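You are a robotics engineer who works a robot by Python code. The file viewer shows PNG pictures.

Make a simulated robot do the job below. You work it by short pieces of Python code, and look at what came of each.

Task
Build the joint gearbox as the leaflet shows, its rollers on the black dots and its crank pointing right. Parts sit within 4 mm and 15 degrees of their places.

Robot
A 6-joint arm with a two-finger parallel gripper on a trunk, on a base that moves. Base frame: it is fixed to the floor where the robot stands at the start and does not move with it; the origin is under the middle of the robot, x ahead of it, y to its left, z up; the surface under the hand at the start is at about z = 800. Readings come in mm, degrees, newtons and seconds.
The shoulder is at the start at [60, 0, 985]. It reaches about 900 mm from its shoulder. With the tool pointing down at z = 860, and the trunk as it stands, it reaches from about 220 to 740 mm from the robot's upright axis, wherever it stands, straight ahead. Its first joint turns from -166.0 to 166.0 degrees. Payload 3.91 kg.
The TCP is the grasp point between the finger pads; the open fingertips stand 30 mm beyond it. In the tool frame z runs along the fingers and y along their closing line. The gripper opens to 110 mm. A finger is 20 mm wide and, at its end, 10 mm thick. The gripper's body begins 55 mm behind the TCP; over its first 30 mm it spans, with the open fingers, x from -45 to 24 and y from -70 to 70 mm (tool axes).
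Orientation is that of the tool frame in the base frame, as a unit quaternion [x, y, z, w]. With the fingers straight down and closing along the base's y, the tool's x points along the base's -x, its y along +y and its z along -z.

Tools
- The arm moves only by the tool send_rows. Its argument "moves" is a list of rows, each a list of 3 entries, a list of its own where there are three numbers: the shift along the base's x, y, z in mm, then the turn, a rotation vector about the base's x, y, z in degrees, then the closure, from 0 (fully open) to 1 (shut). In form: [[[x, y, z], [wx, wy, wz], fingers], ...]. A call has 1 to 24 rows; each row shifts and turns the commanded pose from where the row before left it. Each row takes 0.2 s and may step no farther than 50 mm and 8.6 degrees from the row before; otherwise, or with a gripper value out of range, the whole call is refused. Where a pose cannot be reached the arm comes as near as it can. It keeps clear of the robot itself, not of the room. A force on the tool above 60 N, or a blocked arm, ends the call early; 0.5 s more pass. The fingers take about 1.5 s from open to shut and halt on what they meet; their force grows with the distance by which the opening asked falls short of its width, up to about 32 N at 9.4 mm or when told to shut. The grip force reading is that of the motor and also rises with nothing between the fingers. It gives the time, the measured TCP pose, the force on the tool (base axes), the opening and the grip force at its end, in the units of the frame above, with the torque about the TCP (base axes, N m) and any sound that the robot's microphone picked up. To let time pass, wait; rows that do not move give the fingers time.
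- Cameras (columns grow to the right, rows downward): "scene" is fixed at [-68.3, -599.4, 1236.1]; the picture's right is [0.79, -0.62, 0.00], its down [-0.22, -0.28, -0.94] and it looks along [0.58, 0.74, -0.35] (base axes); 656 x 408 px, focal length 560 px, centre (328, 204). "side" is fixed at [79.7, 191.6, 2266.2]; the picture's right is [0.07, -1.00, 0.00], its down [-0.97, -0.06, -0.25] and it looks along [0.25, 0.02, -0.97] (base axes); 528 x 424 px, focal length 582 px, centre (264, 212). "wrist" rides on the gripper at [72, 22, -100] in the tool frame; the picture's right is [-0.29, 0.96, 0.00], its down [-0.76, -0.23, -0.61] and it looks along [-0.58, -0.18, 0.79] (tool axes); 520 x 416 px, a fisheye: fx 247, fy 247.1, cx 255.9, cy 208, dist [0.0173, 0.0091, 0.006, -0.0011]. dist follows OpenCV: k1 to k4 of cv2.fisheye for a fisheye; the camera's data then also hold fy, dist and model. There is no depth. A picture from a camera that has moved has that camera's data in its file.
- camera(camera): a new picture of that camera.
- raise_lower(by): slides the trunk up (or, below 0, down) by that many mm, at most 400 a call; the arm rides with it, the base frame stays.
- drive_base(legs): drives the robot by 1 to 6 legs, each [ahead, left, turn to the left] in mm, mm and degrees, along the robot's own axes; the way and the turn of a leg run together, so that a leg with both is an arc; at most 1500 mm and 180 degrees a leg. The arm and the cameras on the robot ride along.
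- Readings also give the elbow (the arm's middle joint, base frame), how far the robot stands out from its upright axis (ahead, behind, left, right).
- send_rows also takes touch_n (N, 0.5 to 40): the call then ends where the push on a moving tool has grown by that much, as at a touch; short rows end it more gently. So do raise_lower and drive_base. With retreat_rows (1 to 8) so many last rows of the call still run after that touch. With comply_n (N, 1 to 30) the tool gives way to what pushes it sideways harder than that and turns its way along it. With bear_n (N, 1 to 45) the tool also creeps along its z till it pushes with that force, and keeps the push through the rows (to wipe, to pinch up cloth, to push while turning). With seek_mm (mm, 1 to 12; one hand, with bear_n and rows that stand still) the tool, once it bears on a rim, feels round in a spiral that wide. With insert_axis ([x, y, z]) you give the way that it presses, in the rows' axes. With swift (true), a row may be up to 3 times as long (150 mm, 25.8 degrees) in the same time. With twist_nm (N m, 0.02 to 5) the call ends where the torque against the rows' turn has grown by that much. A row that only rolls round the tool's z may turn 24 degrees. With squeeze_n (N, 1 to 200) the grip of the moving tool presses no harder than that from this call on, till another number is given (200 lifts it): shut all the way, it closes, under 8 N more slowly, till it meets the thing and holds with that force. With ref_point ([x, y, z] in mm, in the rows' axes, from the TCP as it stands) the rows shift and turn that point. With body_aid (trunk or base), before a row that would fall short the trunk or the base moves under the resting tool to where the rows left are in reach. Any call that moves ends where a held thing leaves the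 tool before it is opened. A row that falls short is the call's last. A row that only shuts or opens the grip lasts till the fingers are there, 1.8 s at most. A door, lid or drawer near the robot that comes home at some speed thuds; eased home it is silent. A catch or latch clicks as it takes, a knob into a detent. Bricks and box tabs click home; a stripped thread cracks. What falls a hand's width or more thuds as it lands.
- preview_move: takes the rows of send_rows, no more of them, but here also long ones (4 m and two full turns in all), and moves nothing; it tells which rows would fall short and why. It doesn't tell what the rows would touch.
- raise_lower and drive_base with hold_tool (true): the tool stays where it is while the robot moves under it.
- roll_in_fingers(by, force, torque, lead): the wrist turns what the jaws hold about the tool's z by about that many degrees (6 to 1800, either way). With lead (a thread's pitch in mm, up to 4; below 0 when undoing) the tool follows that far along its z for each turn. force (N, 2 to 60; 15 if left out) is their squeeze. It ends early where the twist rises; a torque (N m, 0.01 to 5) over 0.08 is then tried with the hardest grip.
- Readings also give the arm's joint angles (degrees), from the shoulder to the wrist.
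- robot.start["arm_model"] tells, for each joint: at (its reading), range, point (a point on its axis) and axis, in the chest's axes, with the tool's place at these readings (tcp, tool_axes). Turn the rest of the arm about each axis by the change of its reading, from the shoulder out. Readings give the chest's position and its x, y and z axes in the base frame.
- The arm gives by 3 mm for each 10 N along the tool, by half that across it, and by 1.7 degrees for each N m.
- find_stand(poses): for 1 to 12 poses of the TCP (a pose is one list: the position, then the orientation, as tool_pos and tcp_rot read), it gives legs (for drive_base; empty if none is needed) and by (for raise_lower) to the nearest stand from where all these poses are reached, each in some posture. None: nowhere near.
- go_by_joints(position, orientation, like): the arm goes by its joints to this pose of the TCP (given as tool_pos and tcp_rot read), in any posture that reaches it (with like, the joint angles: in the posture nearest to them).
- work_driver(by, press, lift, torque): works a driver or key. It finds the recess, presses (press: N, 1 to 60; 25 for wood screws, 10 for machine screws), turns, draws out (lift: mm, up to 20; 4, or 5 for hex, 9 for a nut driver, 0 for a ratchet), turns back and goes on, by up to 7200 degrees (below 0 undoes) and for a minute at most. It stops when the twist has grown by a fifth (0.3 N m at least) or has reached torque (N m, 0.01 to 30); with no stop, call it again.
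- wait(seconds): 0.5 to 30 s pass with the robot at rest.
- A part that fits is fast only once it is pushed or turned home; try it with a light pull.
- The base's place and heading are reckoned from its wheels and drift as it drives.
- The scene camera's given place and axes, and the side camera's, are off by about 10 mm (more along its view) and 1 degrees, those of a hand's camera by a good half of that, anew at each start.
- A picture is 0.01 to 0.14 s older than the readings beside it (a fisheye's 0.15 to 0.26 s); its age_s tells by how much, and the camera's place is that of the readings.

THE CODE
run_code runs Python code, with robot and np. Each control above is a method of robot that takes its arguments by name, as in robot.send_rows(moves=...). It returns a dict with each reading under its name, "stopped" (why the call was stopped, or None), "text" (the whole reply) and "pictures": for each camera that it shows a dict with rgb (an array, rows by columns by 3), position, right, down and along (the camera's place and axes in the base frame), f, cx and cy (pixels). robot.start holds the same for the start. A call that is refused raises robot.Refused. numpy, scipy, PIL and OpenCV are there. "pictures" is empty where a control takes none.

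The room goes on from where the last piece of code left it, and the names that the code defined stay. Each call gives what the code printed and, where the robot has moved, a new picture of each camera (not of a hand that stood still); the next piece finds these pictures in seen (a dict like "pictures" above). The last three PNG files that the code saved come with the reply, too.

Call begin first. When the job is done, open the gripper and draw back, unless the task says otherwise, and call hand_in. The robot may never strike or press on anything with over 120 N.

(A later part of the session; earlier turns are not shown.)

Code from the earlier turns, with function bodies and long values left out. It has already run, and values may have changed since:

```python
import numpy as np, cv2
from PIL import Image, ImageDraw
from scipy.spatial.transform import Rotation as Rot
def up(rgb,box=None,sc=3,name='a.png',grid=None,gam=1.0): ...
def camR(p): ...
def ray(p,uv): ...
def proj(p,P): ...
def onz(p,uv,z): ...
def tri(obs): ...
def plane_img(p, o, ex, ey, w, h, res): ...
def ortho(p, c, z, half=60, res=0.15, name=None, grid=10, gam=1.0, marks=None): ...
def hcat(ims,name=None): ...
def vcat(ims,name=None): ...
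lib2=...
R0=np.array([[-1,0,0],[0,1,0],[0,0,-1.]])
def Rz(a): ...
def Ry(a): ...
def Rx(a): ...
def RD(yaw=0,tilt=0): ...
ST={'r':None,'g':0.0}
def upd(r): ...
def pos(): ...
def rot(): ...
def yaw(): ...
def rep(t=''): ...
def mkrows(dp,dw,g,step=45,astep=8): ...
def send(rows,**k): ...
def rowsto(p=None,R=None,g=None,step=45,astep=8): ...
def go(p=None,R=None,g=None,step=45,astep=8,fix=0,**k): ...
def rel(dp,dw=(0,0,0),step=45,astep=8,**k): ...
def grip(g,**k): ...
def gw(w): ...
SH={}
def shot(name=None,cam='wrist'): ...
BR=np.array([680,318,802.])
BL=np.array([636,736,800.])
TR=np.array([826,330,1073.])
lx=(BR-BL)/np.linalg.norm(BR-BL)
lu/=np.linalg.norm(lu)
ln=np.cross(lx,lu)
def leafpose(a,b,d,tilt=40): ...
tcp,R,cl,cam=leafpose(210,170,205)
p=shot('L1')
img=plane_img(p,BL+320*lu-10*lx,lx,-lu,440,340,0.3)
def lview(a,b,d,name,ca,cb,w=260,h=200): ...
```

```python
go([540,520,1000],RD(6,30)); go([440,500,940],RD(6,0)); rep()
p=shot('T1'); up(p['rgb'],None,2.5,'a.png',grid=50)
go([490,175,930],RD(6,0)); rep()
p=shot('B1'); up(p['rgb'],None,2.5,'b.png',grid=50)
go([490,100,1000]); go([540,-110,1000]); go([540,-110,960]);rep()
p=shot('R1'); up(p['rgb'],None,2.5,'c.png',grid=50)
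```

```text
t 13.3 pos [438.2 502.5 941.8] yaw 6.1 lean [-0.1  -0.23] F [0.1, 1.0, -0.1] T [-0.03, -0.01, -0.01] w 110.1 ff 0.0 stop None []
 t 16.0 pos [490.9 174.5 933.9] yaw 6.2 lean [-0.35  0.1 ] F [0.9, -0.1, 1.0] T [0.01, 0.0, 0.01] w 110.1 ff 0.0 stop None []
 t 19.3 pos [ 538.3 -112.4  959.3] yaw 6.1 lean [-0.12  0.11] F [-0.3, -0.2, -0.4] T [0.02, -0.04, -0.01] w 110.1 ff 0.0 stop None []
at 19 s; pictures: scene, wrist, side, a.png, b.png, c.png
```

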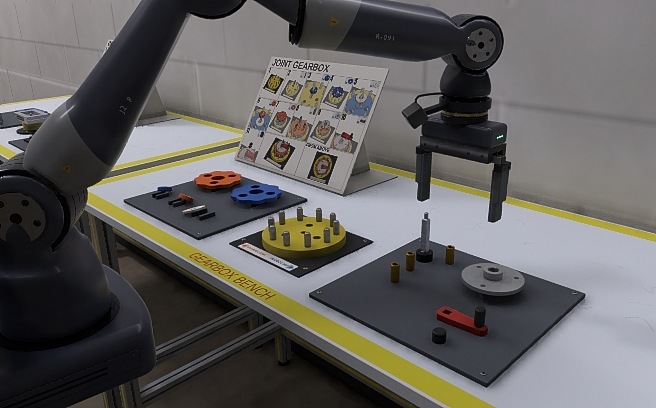

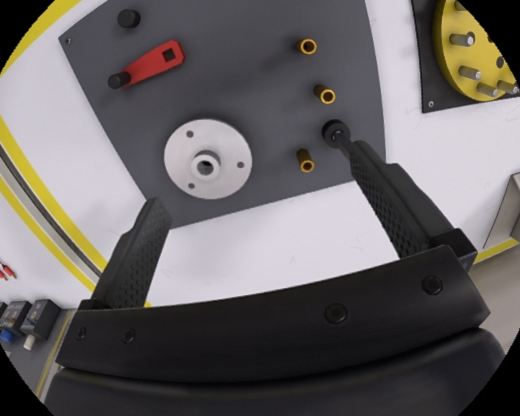

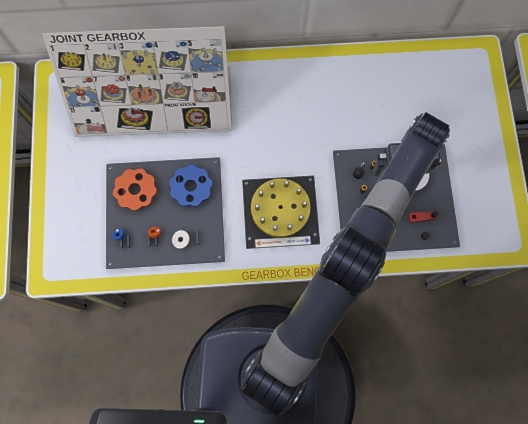

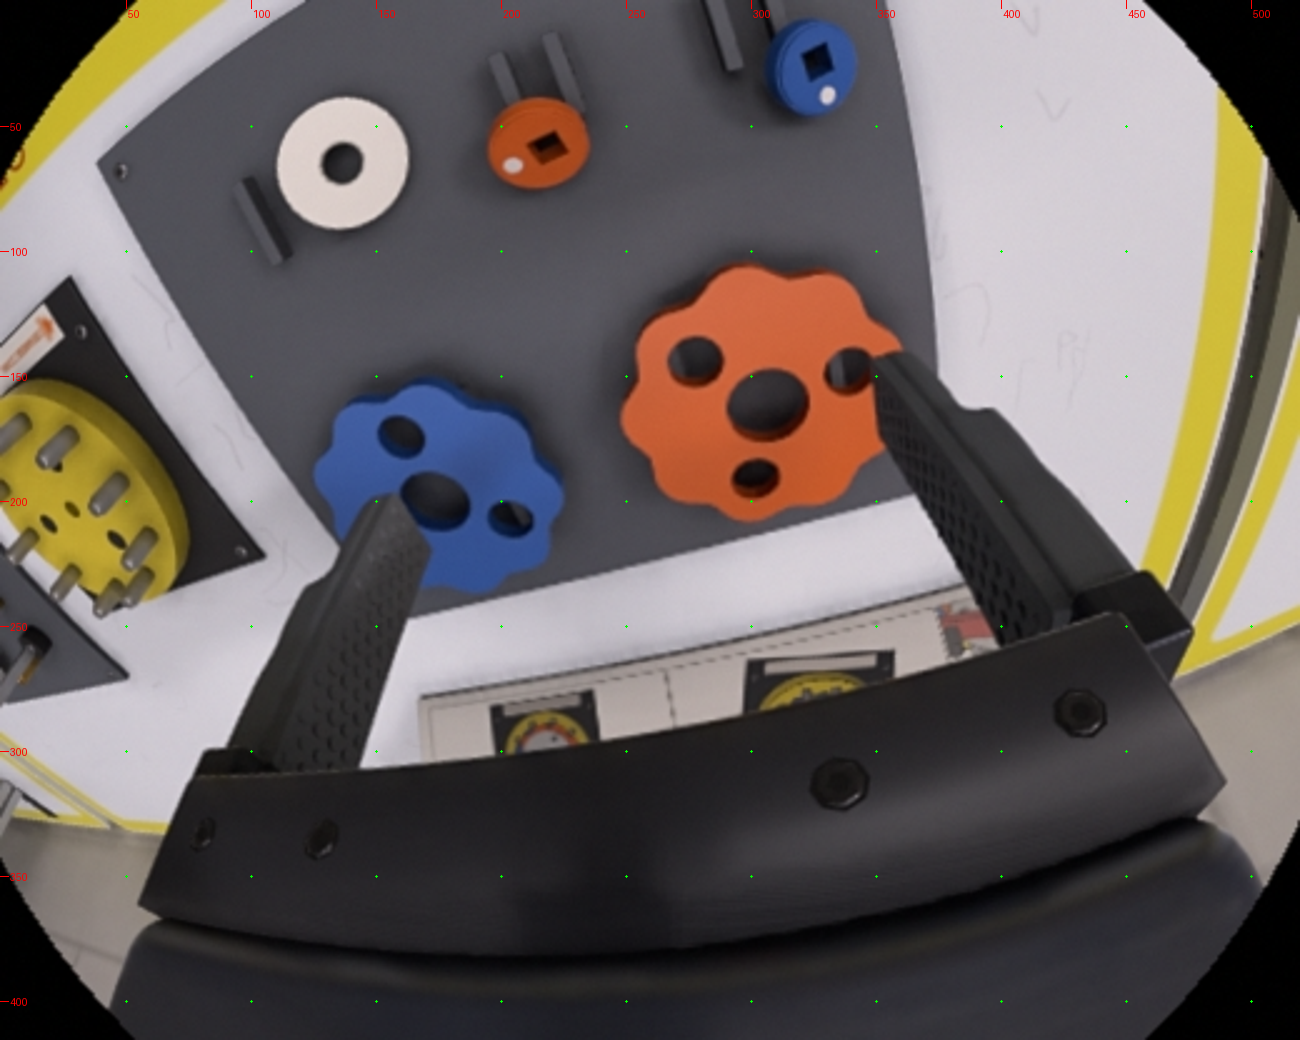

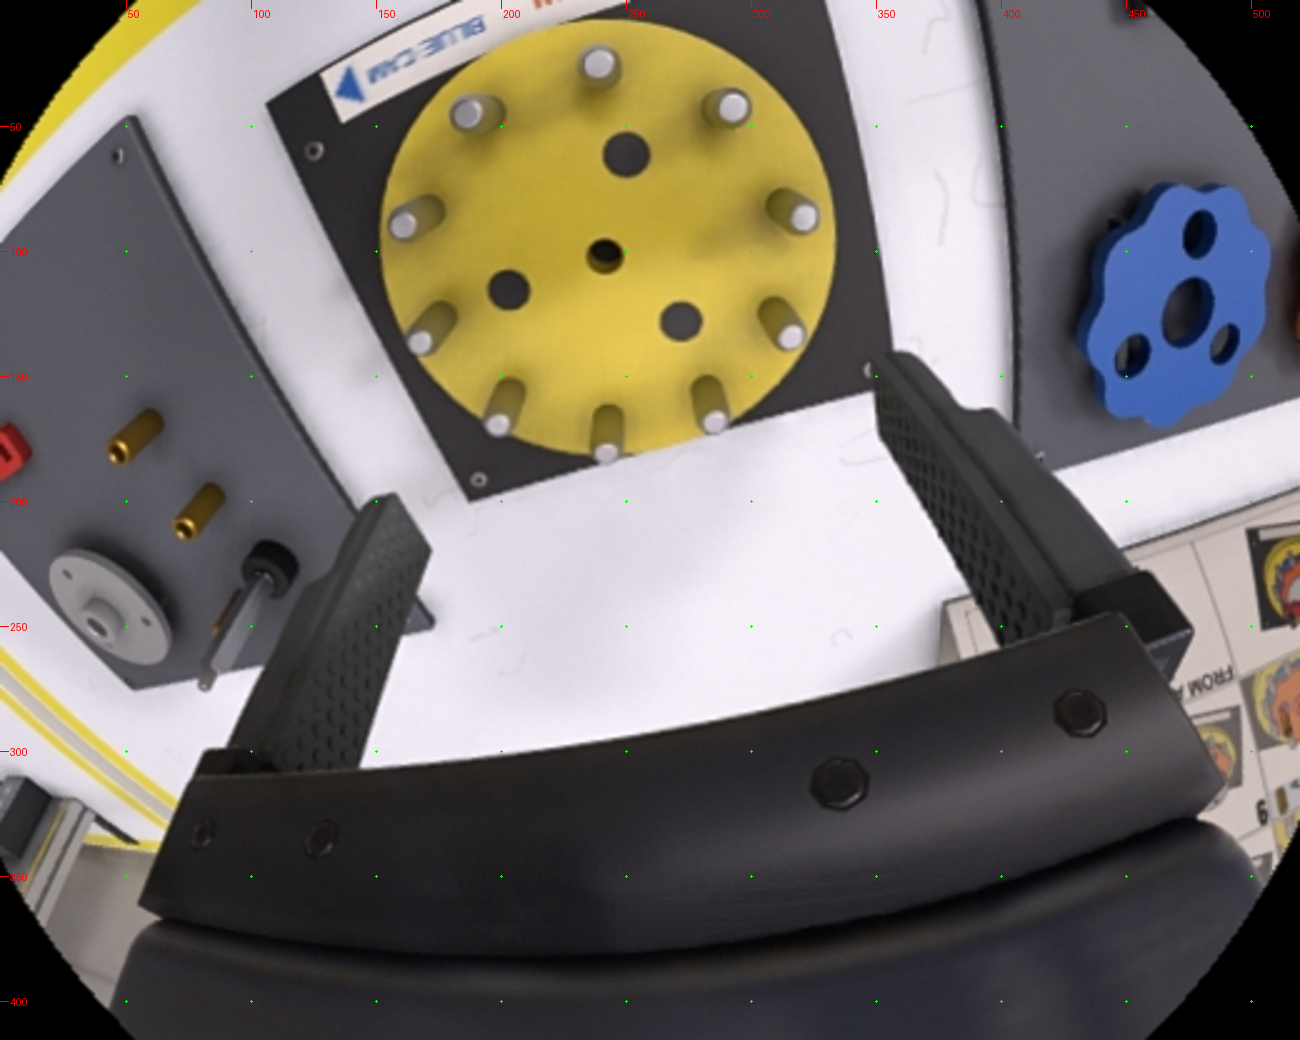

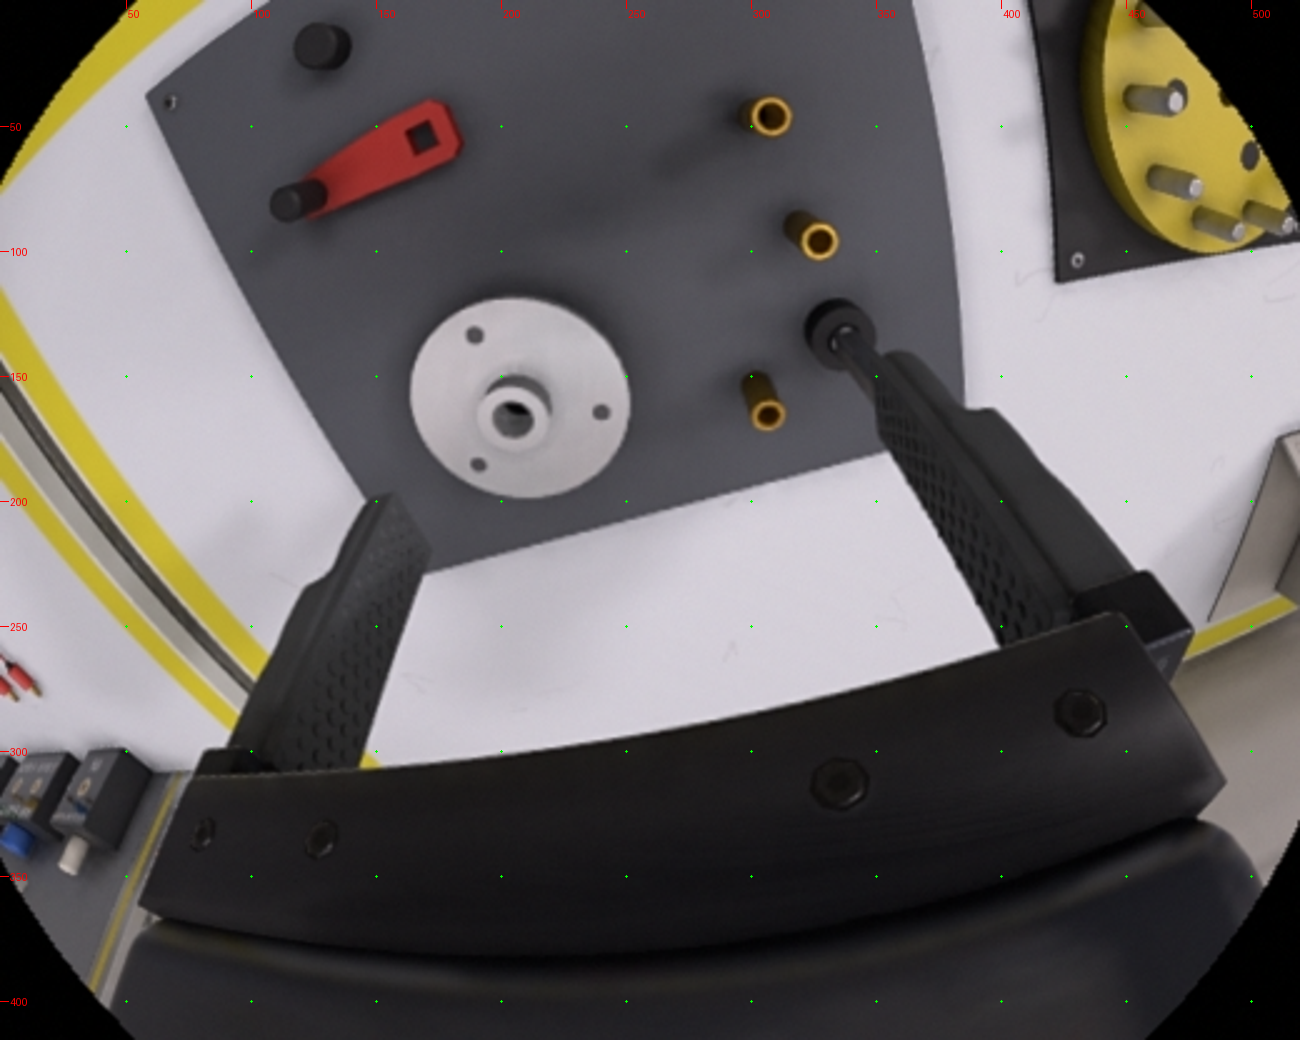

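```python
for n,p in SH.items():
    print(n,p['tR'].T@(p['position']-p['tp']), Rot.from_matrix(p['tR'].T@camR(p)).as_rotvec(degrees=True))
go([540,-110,1000]); go([490,175,1000])
views=[((470,175,930),6,0),((450,175,900),6,0),((470,175,930),50,0),((470,175,910),95,0),((470,175,930),-40,0),((470,175,910),-85,0),((500,215,960),-20,0),((430,130,930),6,0),((440,175,930),6,20),((520,175,930),6,-15)]
ims=[]
for i,(P,y,t) in enumerate(views):
    go(P,RD(y,t)); rep(str(P)); robot.wait(seconds=0.5)
    p=shot('C%d'%i); ims.append(Image.fromarray(p['rgb'])); print('   ',pos(),ST['r']['chest position'],p['tR'].T@(p['position']-p['tp']))
vcat([hcat(ims[:3]),hcat(ims[3:6]),hcat(ims[6:9])],'a.png')
```

```text
L1 [  71.64   21.36 -100.54] [-25.6  -34.76 102.53]
L2 [ 73.79  22.33 -98.43] [-25.82 -34.91 102.48]
L3 [ 72.59  20.15 -99.47] [-25.91 -34.75 102.58]
L4 [  72.28   20.35 -100.43] [-25.69 -34.71 102.56]
T1 [ 72.88  20.82 -98.42] [-25.89 -34.62 102.46]
B1 [ 72.24  22.08 -98.83] [-26.04 -34.91 102.61]
R1 [ 71.63  21.59 -98.92] [-25.8  -34.62 102.55]
(470, 175, 930) t 22.7 pos [470.1 175.7 930.5] yaw 5.7 lean [0.1  0.23] F [-0.6, -0.4, -0.6] T [0.01, -0.02, -0.01] w 110.1 ff 0.0 stop None []
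    [470.1 175.7 930.5] [-20.3, 172.8, 985.0] [  72.14   21.42 -100.08]
(450, 175, 900) t 23.7 pos [450.6 174.9 901.6] yaw 5.8 lean [0.11 0.12] F [-0.5, -0.3, -1.1] T [0.01, 0.01, -0.01] w 110.1 ff 0.0 stop None []
    [450.6 174.9 901.6] [-20.4, 172.7, 985.0] [ 72.01  21.35 -99.51]
(470, 175, 930) t 25.8 pos [469.9 175.1 929.8] yaw 50.3 lean [-0.1  -0.05] F [0.0, 0.0, 0.5] T [0.0, 0.02, -0.03] w 110.1 ff 0.0 stop None []
    [469.9 175.1 929.8] [-20.3, 172.8, 984.9] [ 73.13  22.84 -99.15]
(470, 175, 910) t 27.8 pos [470.7 172.5 909.3] yaw 95.0 lean [-0.08  0.08] F [0.1, 0.7, -0.7] T [0.01, -0.01, -0.03] w 110.1 ff 0.2 stop None []
    [470.7 172.5 909.3] [-20.3, 172.7, 984.9] [ 71.78  24.63 -98.97]
(470, 175, 930) t 32.1 pos [469.2 177.1 931.2] yaw -40.0 lean [-0.04 -0.11] F [-0.4, 0.1, -0.2] T [-0.02, -0.01, 0.04] w 110.1 ff 0.0 stop None []
    [469.2 177.1 931.2] [-20.3, 172.8, 984.9] [ 73.47  21.67 -97.99]
(470, 175, 910) t 34.2 pos [468.2 173.8 907.7] yaw -85.2 lean [-0.33  0.15] F [0.2, -1.3, 0.6] T [0.04, -0.02, 0.06] w 110.1 ff 0.1 stop None []
    [468.2 173.8 907.7] [-20.3, 172.7, 984.9] [ 70.6   21.59 -99.11]
(500, 215, 960) t 36.9 pos [501.1 216.1 961.3] yaw -19.7 lean [ 0.07 -0.25] F [-0.1, 0.1, -0.6] T [0.01, -0.02, 0.02] w 110.1 ff 0.0 stop None []
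    [501.1 216.1 961.3] [-20.2, 172.9, 984.9] [ 71.99  20.19 -98.56]
(430, 130, 930) t 38.8 pos [427.6 129.  930.3] yaw 5.8 lean [0.1  0.35] F [0.7, -0.9, -0.4] T [-0.05, -0.02, -0.01] w 110.1 ff 0.0 stop None []
    [427.6 129.  930.3] [-20.4, 172.7, 984.9] [ 70.12  21.36 -99.04]
(440, 175, 930) t 41.0 pos [441.5 176.6 929.5] yaw 6.0 lean [19.43  2.16] F [0.3, 0.1, 0.0] T [-0.02, 0.02, -0.03] w 110.1 ff 0.0 stop None []
    [441.5 176.6 929.5] [-20.5, 172.7, 984.9] [ 72.26  20.57 -98.74]
(520, 175, 930) t 43.0 pos [522.6 175.2 930. ] yaw 5.9 lean [-15.15  -1.58] F [-0.9, 0.3, 0.6] T [-0.01, -0.01, 0.0] w 110.1 ff 0.1 stop None []
    [522.6 175.2 930. ] [-20.0, 172.7, 985.0] [ 72.3   20.87 -98.22]
at 43 s; pictures: scene, wrist, side, a.png
```

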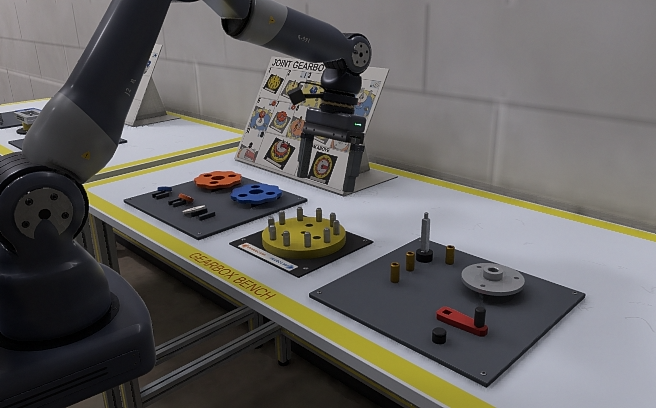

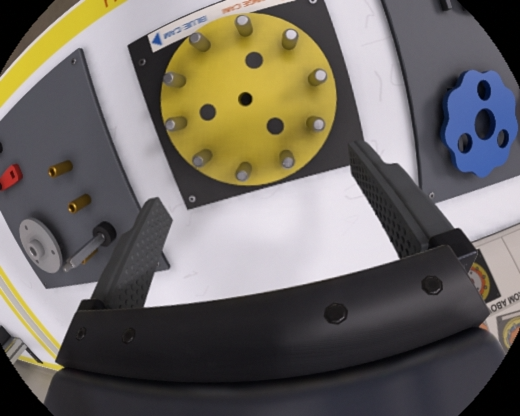

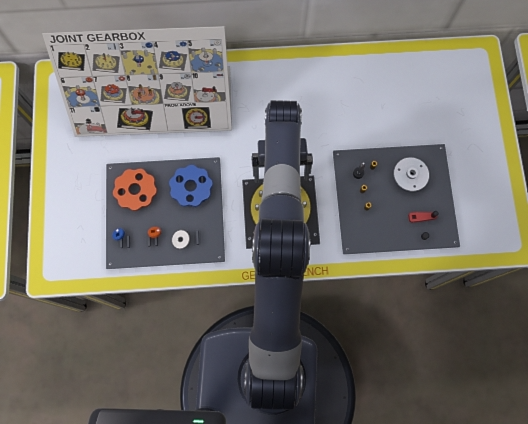

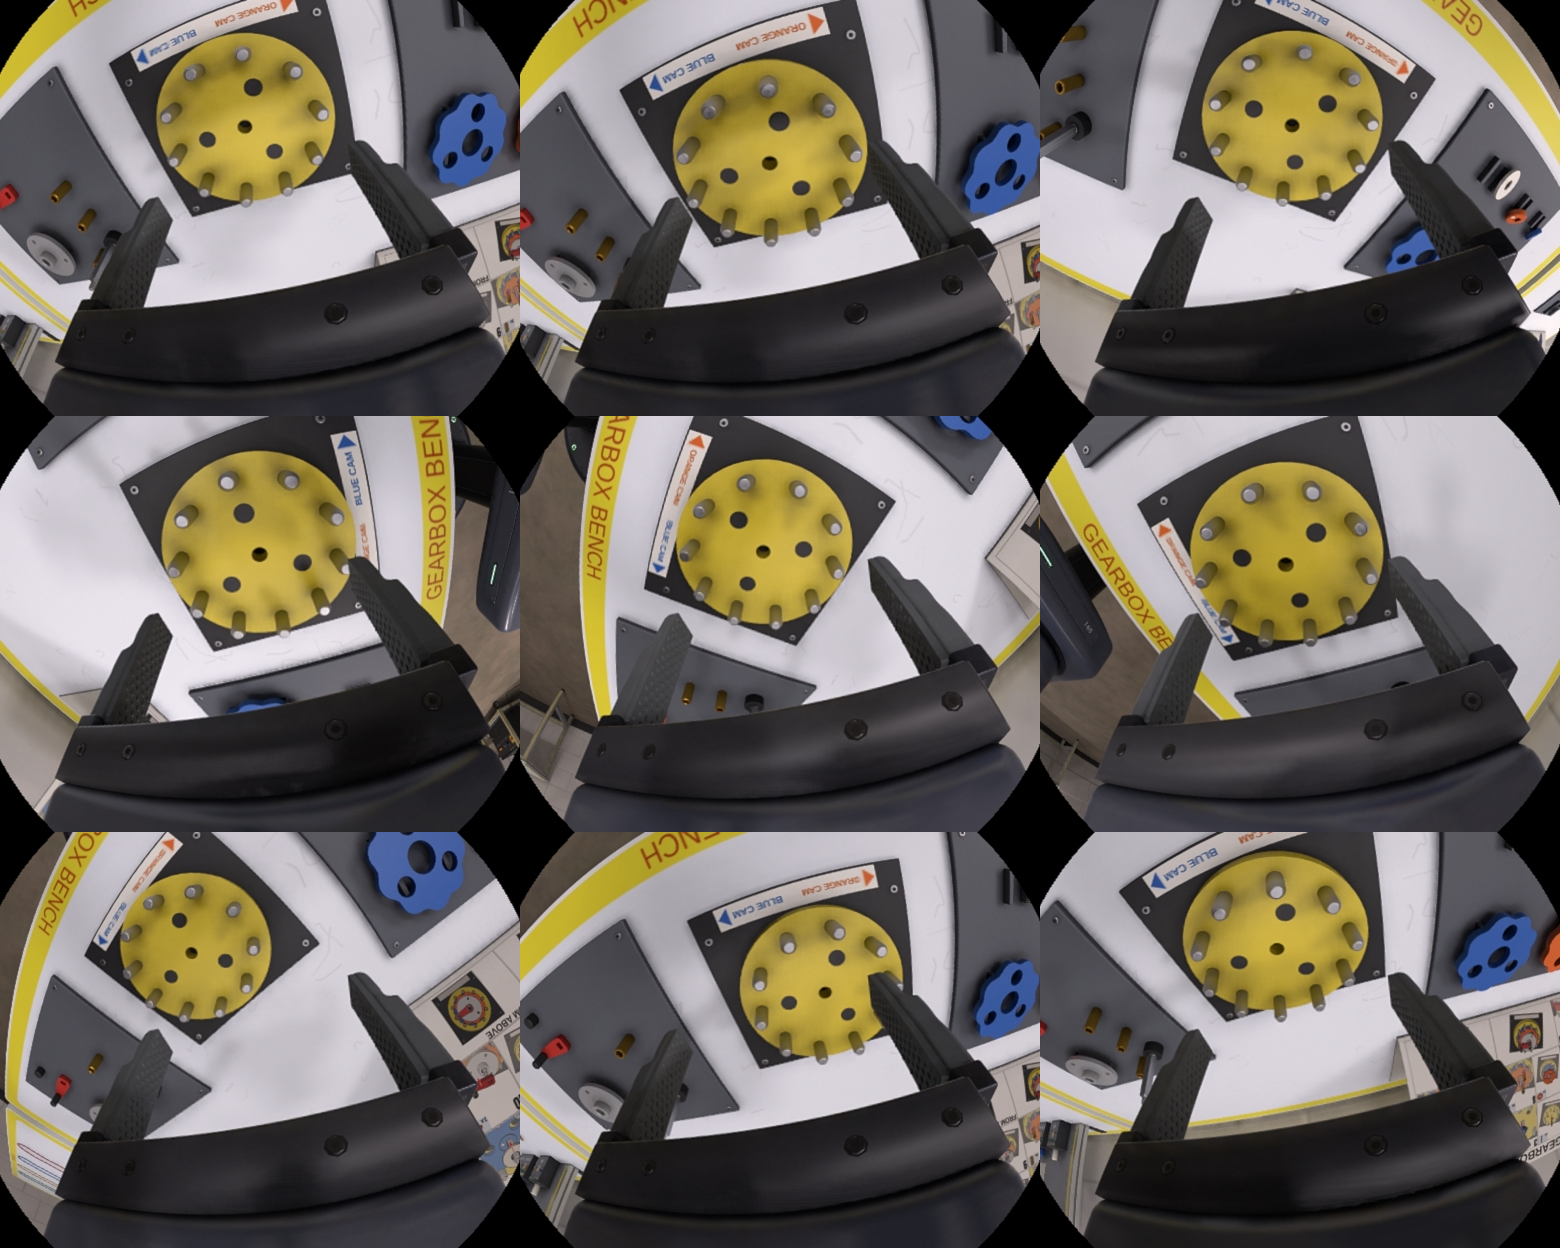

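```python
from scipy.optimize import least_squares
from scipy import ndimage as ndi
def blob(p,c,z,r,dark=True,ch=None,res=0.15,pad=1.7):
    c=np.array(c[:2],float)
    for it in range(3):
        half=r*pad
        img=plane_img(p,[c[0]+half,c[1]+half,z],[0,-1,0],[-1,0,0],2*half,2*half,res).astype(float)
        g=img[...,0] if ch is None else ch(img)
        n=g.shape[0]; yy,xx=np.mgrid[:n,:n]; rr=np.hypot(xx-n/2+.5,yy-n/2+.5)*res
        lo=np.percentile(g[rr<r*1.3],15); hi=np.percentile(g[rr<half],85)
        m=(g<(lo+hi)/2) if dark else (g>(lo+hi)/2)
        lab,k=ndi.label(m); cnt=[(np.sum((lab==j)&(rr<r)),j) for j in range(1,k+1)]
        if not cnt: return None
        m=ndi.binary_fill_holes(lab==max(cnt)[1])
        cy,cx=ndi.center_of_mass(m)
        c=np.array([c[0]+half-(cy+.5)*res,c[1]+half-(cx+.5)*res])
    ys,xs=np.nonzero(m); ev=np.linalg.eigvalsh(np.cov(xs,ys))
    return c,np.sqrt(m.sum()/np.pi)*res,np.sqrt(ev[1]/ev[0])
B1=SH['B1']; C3=SH['C3']
guess=[tri([(B1,(250.3,61.5)),(C3,(302,146))]),tri([(B1,(203,115.5)),(C3,(244,97))]),tri([(B1,(272,128)),(C3,(232,168))]),tri([(B1,(241.5,102)),(C3,(260,138))])]
print(guess)
names=['B1']+['C%d'%i for i in range(10)]
OBS=[]
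for n in names:
    p=SH[n]; out=[]
    for j,(G,_) in enumerate(guess):
        b=blob(p,G,G[2],7.5 if j<3 else 6)
        out.append((b[0],round(b[1],2),round(b[2],2)))
        if b[2]<1.08: OBS.append((n,j,proj(p,[*b[0],G[2]])[0]))
    print(n,out)
```

```text
[(array([431.02, 182.82, 824.76]), [1.68, 1.68]), (array([467.35, 134.25, 826.91]), [1.77, 1.77]), (array([490.97, 190.11, 826.22]), [1.74, 1.74]), (array([462.91, 168.96, 826.21]), [1.57, 1.57])]
B1 [(array([429.39, 182.19]), np.float64(7.56), np.float64(1.01)), (array([465.68, 133.8 ]), np.float64(7.48), np.float64(1.02)), (array([489.37, 189.67]), np.float64(7.45), np.float64(1.0)), (array([461.33, 168.62]), np.float64(5.96), np.float64(1.01))]
C0 [(array([429.81, 181.21]), np.float64(7.61), np.float64(1.02)), (array([466.21, 132.62]), np.float64(7.5), np.float64(1.0)), (array([489.92, 188.86]), np.float64(7.5), np.float64(1.01)), (array([461.84, 167.59]), np.float64(5.96), np.float64(1.02))]
C1 [(array([431.21, 180.42]), np.float64(7.73), np.float64(1.03)), (array([467.75, 131.68]), np.float64(7.54), np.float64(1.01)), (array([491.61, 188.  ]), np.float64(7.57), np.float64(1.01)), (array([463.41, 166.66]), np.float64(6.21), np.float64(1.02))]
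C2 [(array([431.39, 181.05]), np.float64(7.55), np.float64(1.02)), (array([467.94, 131.97]), np.float64(7.56), np.float64(1.0)), (array([491.76, 188.27]), np.float64(7.48), np.float64(1.02)), (array([463.55, 166.97]), np.float64(5.97), np.float64(1.01))]
C3 [(array([432.53, 183.85]), np.float64(7.51), np.float64(1.01)), (array([469.38, 134.55]), np.float64(7.54), np.float64(1.01)), (array([493.29, 190.85]), np.float64(7.52), np.float64(1.01)), (array([465.09, 169.43]), np.float64(6.02), np.float64(1.02))]
C4 [(array([426.98, 182.92]), np.float64(7.52), np.float64(1.01)), (array([463.42, 135.19]), np.float64(7.44), np.float64(1.0)), (array([487.08, 191.05]), np.float64(7.45), np.float64(1.01)), (array([459.07, 169.96]), np.float64(5.95), np.float64(1.03))]
C5 [(array([426.31, 183.77]), np.float64(7.59), np.float64(1.01)), (array([463.72, 136.19]), np.float64(7.41), np.float64(1.0)), (array([487.37, 191.93]), np.float64(7.5), np.float64(1.01)), (array([459.27, 170.91]), np.float64(6.04), np.float64(1.03))]
C6 [(array([426.05, 179.23]), np.float64(7.5), np.float64(1.01)), (array([462.46, 131.63]), np.float64(7.41), np.float64(1.0)), (array([486.03, 187.26]), np.float64(7.36), np.float64(1.01)), (array([458.18, 166.29]), np.float64(6.0), np.float64(1.01))]
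C7 [(array([431.68, 182.66]), np.float64(7.51), np.float64(1.01)), (array([467.46, 133.91]), np.float64(7.4), np.float64(1.01)), (array([491.07, 189.65]), np.float64(7.31), np.float64(1.01)), (array([463.21, 168.68]), np.float64(6.0), np.float64(1.02))]
C8 [(array([426.32, 180.25]), np.float64(7.53), np.float64(1.01)), (array([461.55, 132.08]), np.float64(7.42), np.float64(1.01)), (array([485.05, 187.45]), np.float64(7.33), np.float64(1.01)), (array([457.37, 166.69]), np.float64(5.99), np.float64(1.03))]
C9 [(array([430.86, 180.86]), np.float64(7.57), np.float64(1.0)), (array([467.99, 132.5 ]), np.float64(7.48), np.float64(1.01)), (array([491.43, 188.56]), np.float64(7.51), np.float64(1.01)), (array([463.54, 167.36]), np.float64(5.97), np.float64(1.01))]
at 43 s; pictures: none, as the robot has not moved
```

```python
def corr(p,x):
    q=dict(p); Rc=camR(p); q['position']=p['position']+Rc@x[:3]
    R2=Rc@Rot.from_rotvec(x[3:6],degrees=True).as_matrix()
    q['right'],q['down'],q['along']=R2.T; return q
RTC=Rot.from_matrix([p['tR'].T@camR(p) for p in SH.values()]).mean().as_matrix()
PTC=np.mean([p['tR'].T@(p['position']-p['tp']) for p in SH.values()],0); print(PTC,RTC.T)
def fromtool(p):
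    q=dict(p); q['position']=p['tp']+p['tR']@PTC; q['right'],q['down'],q['along']=(p['tR']@RTC).T; return q
for mode in ('cam','tool'):
    PP={n:(SH[n] if mode=='cam' else fromtool(SH[n])) for n in names}
    def res(x):
        X=x[6:].reshape(-1,3)
        return np.concatenate([proj(corr(PP[n],x),X[j])[0]-uv for n,j,uv in OBS])
    x0=np.r_[np.zeros(6),np.concatenate([g[0] for g in guess])]
    o=least_squares(res,x0); print(mode,o.x[:6],o.x[6:].reshape(-1,3),'rms',np.sqrt(np.mean(o.fun**2)))
    print(o.fun.reshape(-1,4,2).mean(1).T)
```

```text
[ 72.17  21.48 -99.08] [[-0.29  0.96 -0.  ]
 [-0.76 -0.23 -0.61]
 [-0.58 -0.18  0.79]]
cam [-0.07 -8.59 15.61 -0.14  0.94 -0.15] [[431.64 183.21 816.71]
 [467.38 136.93 816.75]
 [489.44 191.06 816.83]
 [462.8  170.44 816.41]] rms 0.5811653725467656
[[-1.47 -0.53  0.54  0.28 -0.32 -0.12  0.47  0.46 -0.21  0.37  0.53]
 [-0.5  -0.31 -0.56  0.72  0.39  1.3  -0.14 -0.27  0.14 -0.34 -0.43]]
tool [ 4.82 -6.56 10.92 -0.4  -0.37  0.5 ] [[432.   184.98 819.33]
 [467.28 137.22 819.69]
 [490.75 191.65 819.68]
 [463.34 171.33 819.19]] rms 0.6341950938877888
[[-0.8  -0.47  0.3   0.2   0.79 -0.49  1.07  0.79  0.21 -0.82 -0.82]
 [ 0.44  0.14 -0.61 -0.15  0.92 -0.83 -0.52 -0.49  0.97  0.14 -0.  ]]
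at 43 s; pictures: none, as the robot has not moved
```

```python
lib3=r'''
def send(rows,**k):
    for i in range(0,len(rows),24):
        rr=rows[i:i+24]
        r=upd(robot.send_rows(moves=rr,**k))
        if r['stopped'] or any(x in k for x in('bear_n','comply_n')):
            ST['cp']=pos(); ST['cR']=rot(); ST['resync']=True
            if r['stopped']: break
        else:
            for a in rr:
                ST['cp']=ST['cp']+np.array(a[0]); ST['cR']=Rot.from_rotvec(a[1],degrees=True).as_matrix()@ST['cR']
    return r
def rowsto(p=None,R=None,g=None,step=45,astep=8):
    dp=np.zeros(3) if p is None else np.array(p,float)-ST['cp']
    dw=np.zeros(3) if R is None else Rot.from_matrix(R@ST['cR'].T).as_rotvec(degrees=True)
    return mkrows(dp,dw,ST['g'] if g is None else g,step,astep)
def go(p=None,R=None,g=None,step=45,astep=8,**k):
    if g is not None: ST['g']=g
    r=send(rowsto(p,R,g,step,astep),**k)
    if r['stopped']: rep('STOPPED')
    return r
def shot(name=None,cam='wrist',w=0.5):
    if w: upd(robot.wait(seconds=w))
    r=robot.camera(camera=cam); p=r['pictures'][cam]
    p=dict(p); p['tp']=pos(); p['tR']=rot(); p['cp']=ST['cp'].copy(); p['cR']=ST['cR'].copy(); p['w']=ST['r']['grip_width']; p['q']=ST['r']['joint angles']
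    if name: SH[name]=p
    return p
'''
open('lib3.py','w').write(lib3); exec(lib3)
ST['cp']=pos(); ST['cR']=rot()
views=[((463,170,930),RD(6)),((463,170,900),RD(6)),((463,170,910),RD(50)),((463,170,910),RD(96)),((463,170,910),RD(130)),((463,170,910),RD(6)),((463,170,910),RD(-40)),((463,170,910),RD(-84)),((463,170,910),RD(-120)),
 ((463,170,930),RD(6)),((420,170,920),RD(6,28)),((490,170,915),RD(6,-30)),((455,140,930),Rx(28)@RD(6)),((455,200,930),Rx(-28)@RD(6)),((463,170,930),RD(6)),((464,170,930),RD(6)),((464,171,930),RD(6)),((463,170,930),RD(6))]
for i,(P,R) in enumerate(views):
    go(P,R); p=shot('D%d'%i)
    print(i,'meas-cmd',pos()-ST['cp'],Rot.from_matrix(rot()@ST['cR'].T).as_rotvec(degrees=True),'cam-cmd',p['position']-(ST['cp']+ST['cR']@PTC),Rot.from_matrix(camR(p)@(ST['cR']@RTC).T).as_rotvec(degrees=True),p['q'])
```

```text
0 meas-cmd [-1.5 -1.2 -0.7] [ 0.13 -0.22 -0.16] cam-cmd [-1.68  0.08 -1.78] [-0.02 -0.2  -0.04] [0.2, 27.3, 0.0, 91.4, 0.0, 61.0, -6.5]
1 meas-cmd [-1.6 -0.1 -0.6] [ 0.12 -0.11 -0.16] cam-cmd [-1.98 -0.22 -0.18] [ 0.   -0.19  0.  ] [0.1, 30.0, 0.0, 93.2, 0.0, 56.5, -6.4]
2 meas-cmd [ 0.3 -1.4  1.5] [0.1  0.05 0.31] cam-cmd [-0.56 -1.42  0.12] [-0.01  0.02  0.17] [0.3, 29.3, 0.0, 92.2, 0.1, 58.4, -50.8]
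3 meas-cmd [-2.3 -1.7  1.7] [0.32 0.18 0.  ] cam-cmd [-2.48 -1.58 -0.18] [0.36 0.28 0.03] [0.5, 29.2, 0.0, 92.3, 0.5, 58.7, -97.0]
4 meas-cmd [-1.4 -1.5  0.4] [0.3  0.11 0.1 ] cam-cmd [-2.53 -1.61  0.12] [0.27 0.15 0.11] [0.5, 29.2, 0.0, 92.3, 0.3, 58.6, -131.0]
5 meas-cmd [-3.4 -2.4  0.3] [ 0.01 -0.11  0.19] cam-cmd [-2.28 -3.72  0.12] [ 0.04 -0.15  0.19] [0.4, 29.0, 0.0, 92.8, 0.0, 58.0, -6.9]
6 meas-cmd [-1.4 -1.9  0.1] [-0.25 -0.03  0.38] cam-cmd [-2.22 -1.74 -1.28] [-0.22  0.11  0.3 ] [0.1, 29.3, 0.0, 92.4, -0.3, 58.3, 39.4]
7 meas-cmd [-2.2 -1.9  0.7] [-0.41  0.06 -0.09] cam-cmd [-1.22 -3.42 -1.38] [-0.31  0.13  0.07] [0.2, 29.2, 0.0, 92.3, -0.4, 58.5, 83.7]
8 meas-cmd [-2.1 -1.5  0.9] [-0.19  0.55  0.41] cam-cmd [-1.39 -1.46 -0.48] [-0.3   0.45  0.38] [0.2, 29.4, 0.0, 92.0, -0.3, 59.1, 119.3]
9 meas-cmd [-2.3 -1.5  1. ] [ 0.01 -0.23  0.07] cam-cmd [-3.08 -2.52  1.42] [ 0.04 -0.29  0.15] [0.3, 27.1, 0.0, 91.3, 0.0, 61.2, -6.7]
10 meas-cmd [-2.6 -1.4  2.3] [-0.21 -0.19  0.09] cam-cmd [-2.22 -2.24  0.7 ] [-0.33 -0.22  0.04] [2.6, 12.6, 0.0, 118.7, 11.1, 21.1, -18.4]
11 meas-cmd [-2.4 -0.9  0.5] [ 0.09 -0.39  0.04] cam-cmd [-4.27 -1.51  0.31] [ 0.18 -0.36  0.03] [-1.0, 47.7, 0.0, 65.0, -2.5, 96.7, -5.0]
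12 meas-cmd [ 0.4 -1.2 -0.2] [-0.41 -0.29 -0.05] cam-cmd [-1.78 -0.89  0.13] [-0.3  -0.33 -0.13] [17.1, 31.0, 0.0, 90.4, 28.4, 69.6, -35.9]
13 meas-cmd [-1.7 -1.   1.9] [-0.39 -0.25  0.33] cam-cmd [-1.78 -0.72  0.3 ] [-0.3  -0.1   0.25] [-16.9, 30.6, 0.0, 90.8, -29.0, 69.7, 23.3]
14 meas-cmd [-1.3 -1.5  2.2] [-0.21 -0.36  0.19] cam-cmd [-1.28 -2.42  2.92] [-0.27 -0.1   0.2 ] [0.2, 27.2, 0.0, 91.0, -0.3, 61.6, -6.5]
15 meas-cmd [-1.8 -2.6  2.6] [-0.45 -0.25  0.07] cam-cmd [-1.18 -0.12  1.12] [-0.3  -0.12  0.17] [0.1, 27.2, 0.0, 90.8, -0.4, 61.7, -6.4]
16 meas-cmd [-2.8 -1.7  1.6] [-0.45 -0.25  0.07] cam-cmd [-1.88 -0.42  1.42] [-0.32 -0.21  0.15] [0.0, 27.3, 0.0, 90.9, -0.4, 61.6, -6.2]
17 meas-cmd [-0.8 -1.5  1.7] [-0.45 -0.25  0.07] cam-cmd [-2.18 -0.62  1.52] [-0.35 -0.16  0.18] [0.1, 27.1, 0.0, 91.1, -0.4, 61.6, -6.3]
at 81 s; pictures: scene, wrist, side
```

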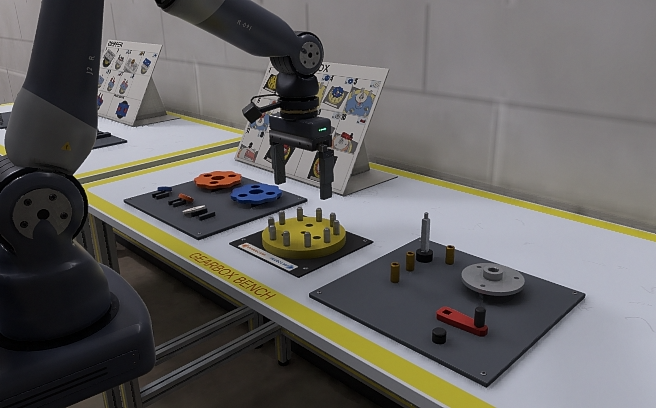

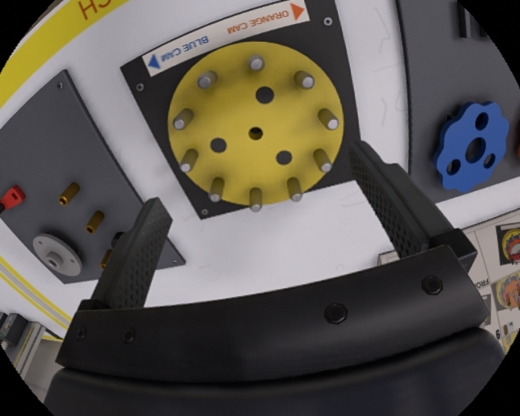

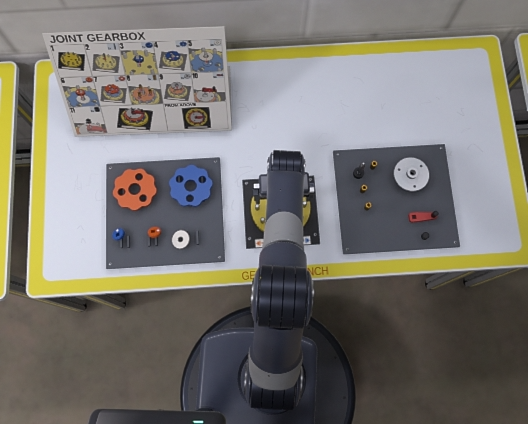

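```python
off=np.mean([SH['D%d'%i]['tp']-SH['D%d'%i]['cp'] for i in range(18)],0); print(off)
ST['cp']=ST['cp']+off
for i in range(18): SH['D%d'%i]['cp']=SH['D%d'%i]['cp']+off
xc=np.array([4.82,-6.56,10.92,-0.4,-0.37,0.5])
ims=[ortho(corr(SH['D%d'%i],xc),(463,171),z,110,0.3,grid=20) for i,z in((0,819.5),(0,848),(3,848),(7,848))]
vcat([hcat(ims[:2]),hcat(ims[2:])],'a.png')
```

```text
[-1.72 -1.49  0.99]
at 81 s; pictures: a.png
```

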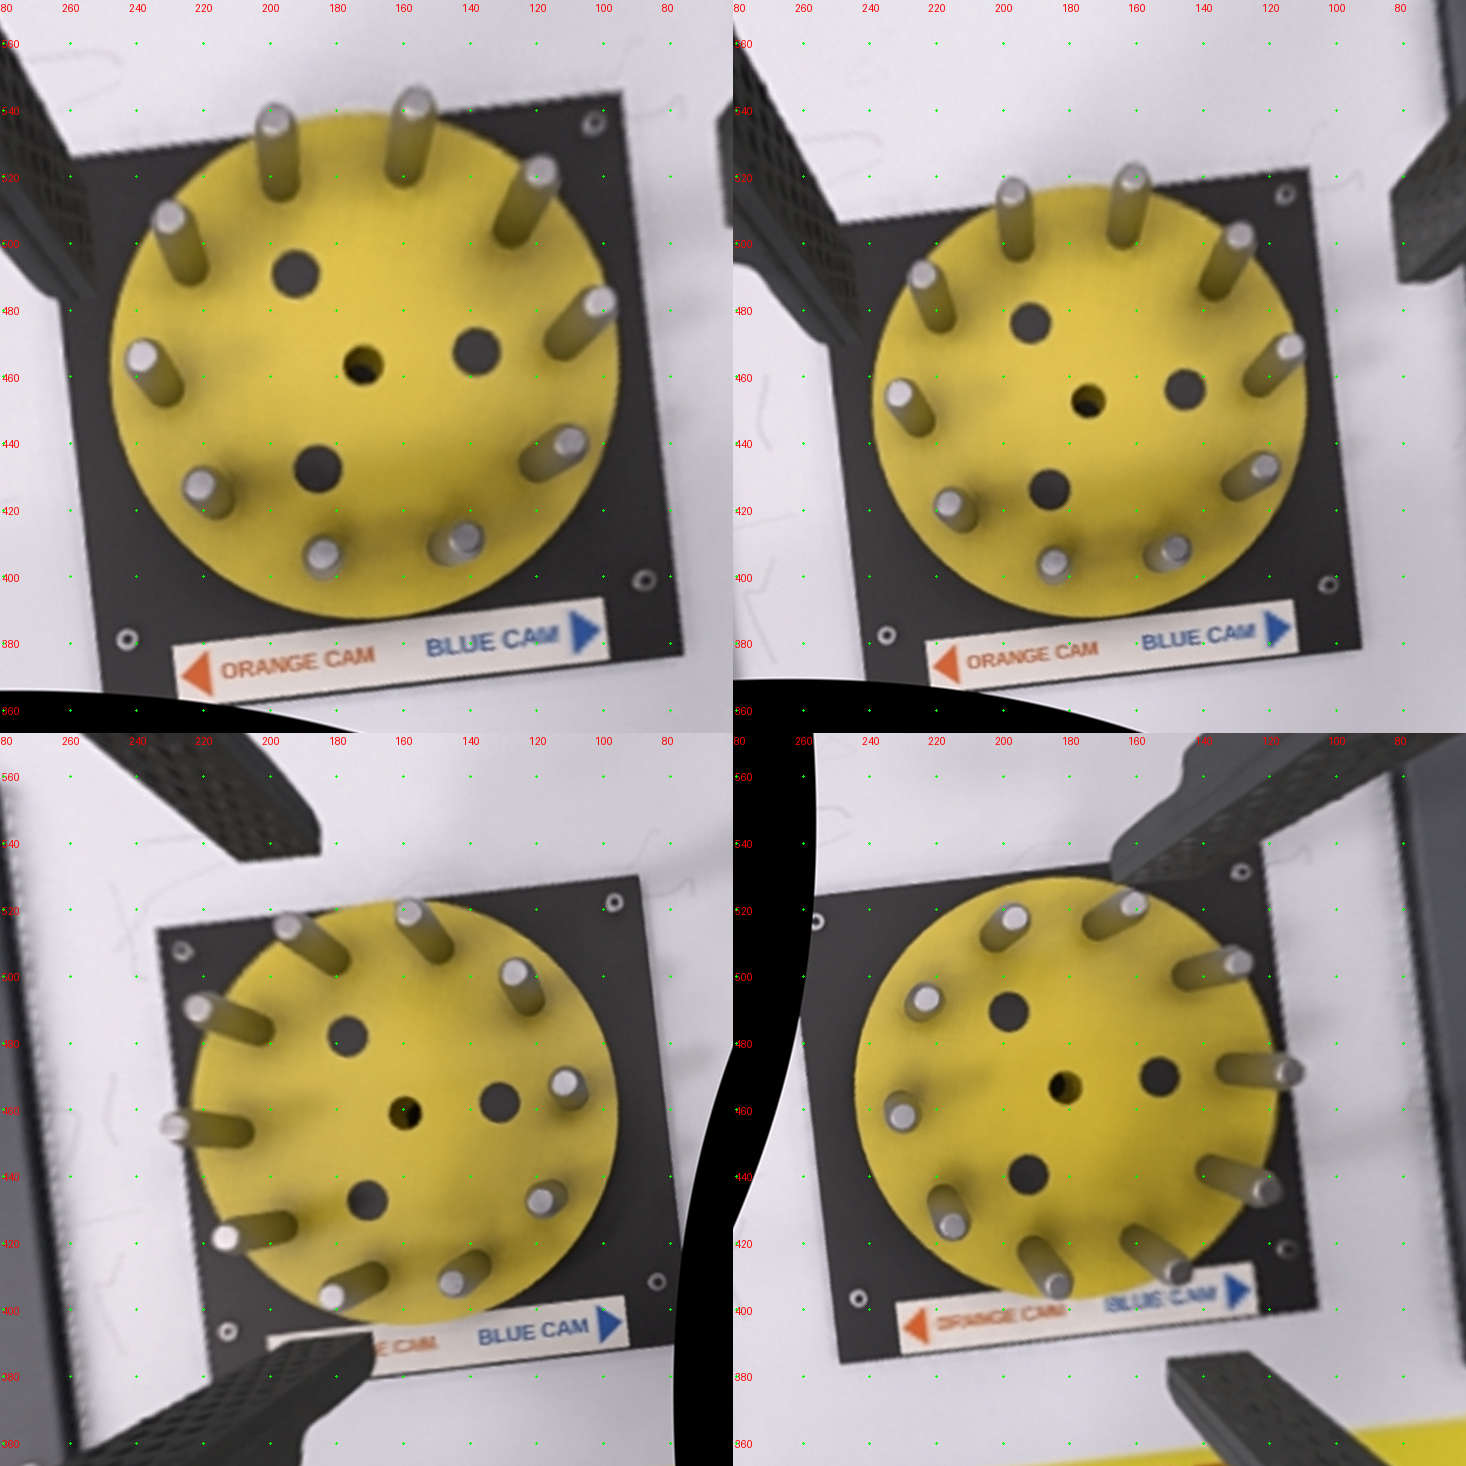

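```python
cen=np.array([463.3,171.3]); th0=6.5
def u(a): return np.array([np.sin(np.radians(a)),-np.cos(np.radians(a))])  # a=0: bench right (-y), counter-clockwise from above
PTS=[[*(cen+34.5*u(th0+a)),819.5] for a in (240,0,120)]+[[*cen,819.5]]+[[*(cen+60*u(th0+36*k)),846.5] for k in range(10)]
D0=corr(SH['D0'],xc); D3=corr(SH['D3'],xc)
for a,b in (((536.3,102.5),(522,96.5)),((399,87.5),(408.3,83.5)),((381.5,243),(393.3,212.5))):
    X,e=tri([(D0,proj(D0,[*a,819.5])[0]),(D3,proj(D3,[*b,848])[0])]); print(X,e); PTS.append(list(X))
PTS.append(list(np.array(PTS[-3])+np.array(PTS[-1])-np.array(PTS[-2])))
PTS=np.array(PTS)
names=['D%d'%i for i in range(18)]
# finger mask
m=np.zeros((416,520),np.uint8)
cv2.fillPoly(m,[np.array([(146,192),(162,192),(177,220),(146,312),(400,262),(345,178),(345,136),(366,136),(402,160),(485,245),(520,416),(0,416),(60,300),(115,232)])],1); FM=m
def vis(p,X):
    a=proj(p,X)[0]; 
    return 8<a[0]<512 and 8<a[1]<408 and not FM[int(a[1])-4:int(a[1])+5,int(a[0])-4:int(a[0])+5].any() and np.hypot(a[0]-256,a[1]-208)<270
def ringc(p,X,r,res=0.1,srch=2.5,kind='disc'):
    half=r+srch+2
    img=plane_img(p,[X[0]+half,X[1]+half,X[2]],[0,-1,0],[-1,0,0],2*half,2*half,res).astype(np.float32)
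    g=img[...,2]
    n=int((r+1.6)/res); yy,xx=np.mgrid[-n:n+1,-n:n+1]; rr=np.hypot(xx,yy)*res
    if kind=='disc': K=np.exp(-((rr-(r-0.8))/0.6)**2)/1-np.exp(-((rr-(r+0.8))/0.6)**2)*((r-0.8)/(r+0.8))
    else: K=np.exp(-((rr-2.5)/0.8)**2); K-=K.mean()
    c=cv2.filter2D(g,-1,K.astype(np.float32)); N=c.shape[0]; s_=int(srch/res)
    sub=c[N//2-s_:N//2+s_,N//2-s_:N//2+s_]; iy,ix=np.unravel_index(sub.argmax(),sub.shape)
    return np.array([X[0]+half-(iy+N//2-s_+.5)*res,X[1]+half-(ix+N//2-s_+.5)*res])
def detect(p,PTS):
    out=[]
    for j,X in enumerate(PTS):
        if not vis(p,X): continue
        if j<4:
            b=blob(p,X,X[2],7.3 if j<3 else 5.9)
            if b is None or b[2]>1.08: continue
            c=b[0]
        elif j<14: c=ringc(p,X,3.7)
        else: c=ringc(p,X,3,kind='ring')
        out.append((j,proj(p,[*c,X[2]])[0]))
    return out
def mkcam(p,P,R):
    q=dict(p); q['position']=P; q['right'],q['down'],q['along']=R.T; return q
CAM={n:corr(mkcam(SH[n],SH[n]['cp']+SH[n]['cR']@PTC,camR(SH[n])),xc) for n in names}
def BA(DET,PTS):
    def cams(x):
        o={}
        for i,n in enumerate(names):
            p=SH[n]; v=x[6+6*i:12+6*i]
            Rt=Rot.from_rotvec(v[3:],degrees=True).as_matrix()@camR(p)@RTC.T
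            o[n]=corr(mkcam(p,p['cp']+v[:3]+Rt@PTC,Rt@RTC),x[:6])
        return o
    def res(x):
        X=x[6+6*len(names):].reshape(-1,3); cs=cams(x); r=[]
        for i,n in enumerate(names):
            js=[d[0] for d in DET[n]]; uv=np.array([d[1] for d in DET[n]])
            sg=np.array([0.1 if j<4 else 0.25 for j in js])[:,None]
            r.append(((proj(cs[n],X[js])-uv)/sg).ravel())
            v=x[6+6*i:12+6*i]; p=SH[n]
            r.append(v[:3]/1.0); r.append((p['cp']+v[:3]-p['tp'])/0.7); r.append(v[3:]/0.06)
            r.append((p['cp']+v[:3]+camR(p)@RTC.T@PTC-p['position'])/0.7)
        return np.concatenate(r)
    x0=np.r_[xc,np.zeros(6*len(names)),PTS.ravel()]
    o=least_squares(res,x0,loss='soft_l1'); return o,cams(o.x),o.x[6+6*len(names):].reshape(-1,3)
for it in range(2):
    DET={n:detect(CAM[n],PTS) for n in names}
    o,CAM,PTS=BA(DET,PTS); xc=o.x[:6]; print(xc,np.sqrt(np.mean(o.fun**2)))
print(PTS); print(o.x[6:6+6*18].reshape(-1,6))
print('cam in tool',PTC+RTC@xc[:3])
```

```text
[544.67  96.85 807.29] [0.79, 0.79]
[399.2   80.15 806.15] [0.59, 0.59]
[380.01 246.53 805.11] [1.02, 1.02]
[ 2.68 -6.38 12.86 -0.2   0.12  0.71] 1.4006830990915629
[ 2.6  -6.53 13.37 -0.24  0.15  0.7 ] 0.8321739457211543
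[[432.07 184.42 820.42]
 [466.84 137.6  820.44]
 [489.95 191.14 820.42]
 [462.95 171.1  820.02]
 [469.8  112.4  844.94]
 [503.16 127.56 845.2 ]
 [520.95 159.5  843.98]
 [516.7  195.91 844.01]
 [491.84 223.11 845.01]
 [455.95 230.22 844.78]
 [422.62 214.99 844.79]
 [404.85 183.15 844.6 ]
 [409.15 146.74 844.35]
 [433.87 119.69 844.85]
 [545.07  97.25 805.76]
 [400.17  80.55 805.44]
 [380.78 245.04 805.98]
 [525.93 262.08 805.49]]
[[-0.06  0.74 -2.15  0.01  0.    0.02]
 [-0.03  1.37 -0.7   0.01  0.01  0.  ]
 [ 1.11  0.34 -0.39 -0.01 -0.01  0.02]
 [-0.63  0.16 -0.3  -0.    0.01 -0.01]
 [-0.13 -0.16 -0.36 -0.   -0.   -0.  ]
 [-1.11 -1.1  -0.93  0.01  0.01 -0.1 ]
 [-0.3   0.04 -1.52  0.04  0.02  0.03]
 [-0.12 -1.09 -0.18 -0.01 -0.    0.01]
 [-0.22 -0.48  0.19 -0.01  0.01  0.02]
 [-0.16 -0.73 -0.08 -0.03  0.    0.01]
 [-0.6  -0.01  0.72 -0.   -0.13  0.01]
 [-1.34  0.66 -0.45  0.01  0.02  0.01]
 [ 1.08 -0.15 -1.07 -0.    0.    0.03]
 [ 0.09  0.35  0.53 -0.03 -0.01 -0.01]
 [ 0.76 -0.62  0.99  0.   -0.02 -0.04]
 [ 0.51 -0.01  1.22 -0.01 -0.01 -0.02]
 [ 0.15 -0.02  0.66  0.01  0.01 -0.01]
 [ 0.31  0.35  0.78  0.01  0.01 -0.03]]
cam in tool [ 68.58  23.11 -84.5 ]
at 81 s; pictures: none, as the robot has not moved
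```

```python
PC=PTC+RTC@xc[:3]; RC=RTC@Rot.from_rotvec(xc[3:],degrees=True).as_matrix()
def toolcam(p): return mkcam(p,PC,RC)
def drawpts(p,cam,P,box,sc=6,lines=None,gam=1.0,col=(255,0,255)):
    im=up(p['rgb'],box,sc,None,gam=gam); d=ImageDraw.Draw(im)
    for a in proj(cam,P):
        x=(a[0]-int(box[0])+.5)*sc; y=(a[1]-int(box[1])+.5)*sc; d.ellipse([x-1.5,y-1.5,x+1.5,y+1.5],fill=col)
    return im
go([520,170,930],RD(6))
go([560,190,930],RD(6))
ims=[]
for w in (110,60,25,0):
    grip(gw(w)); p=shot('F%d'%w); ww=p['w']; print(ww)
    P=[[x,s_*(ww/2+t),z] for x in(-10,10) for s_ in(-1,1) for t in(0,10) for z in (30,)]+[[x,s_*ww/2,z] for x in(-10,10) for s_ in(-1,1) for z in (20,10,0)]
    ims.append(drawpts(p,toolcam(p),P,(120,110,400,260),4,gam=0.6))
vcat(ims[:2],'a.png'); vcat(ims[2:],'b.png')
```

```text
110.1
59.4
24.5
0.0
at 87 s; pictures: scene, wrist, side, a.png, b.png
```

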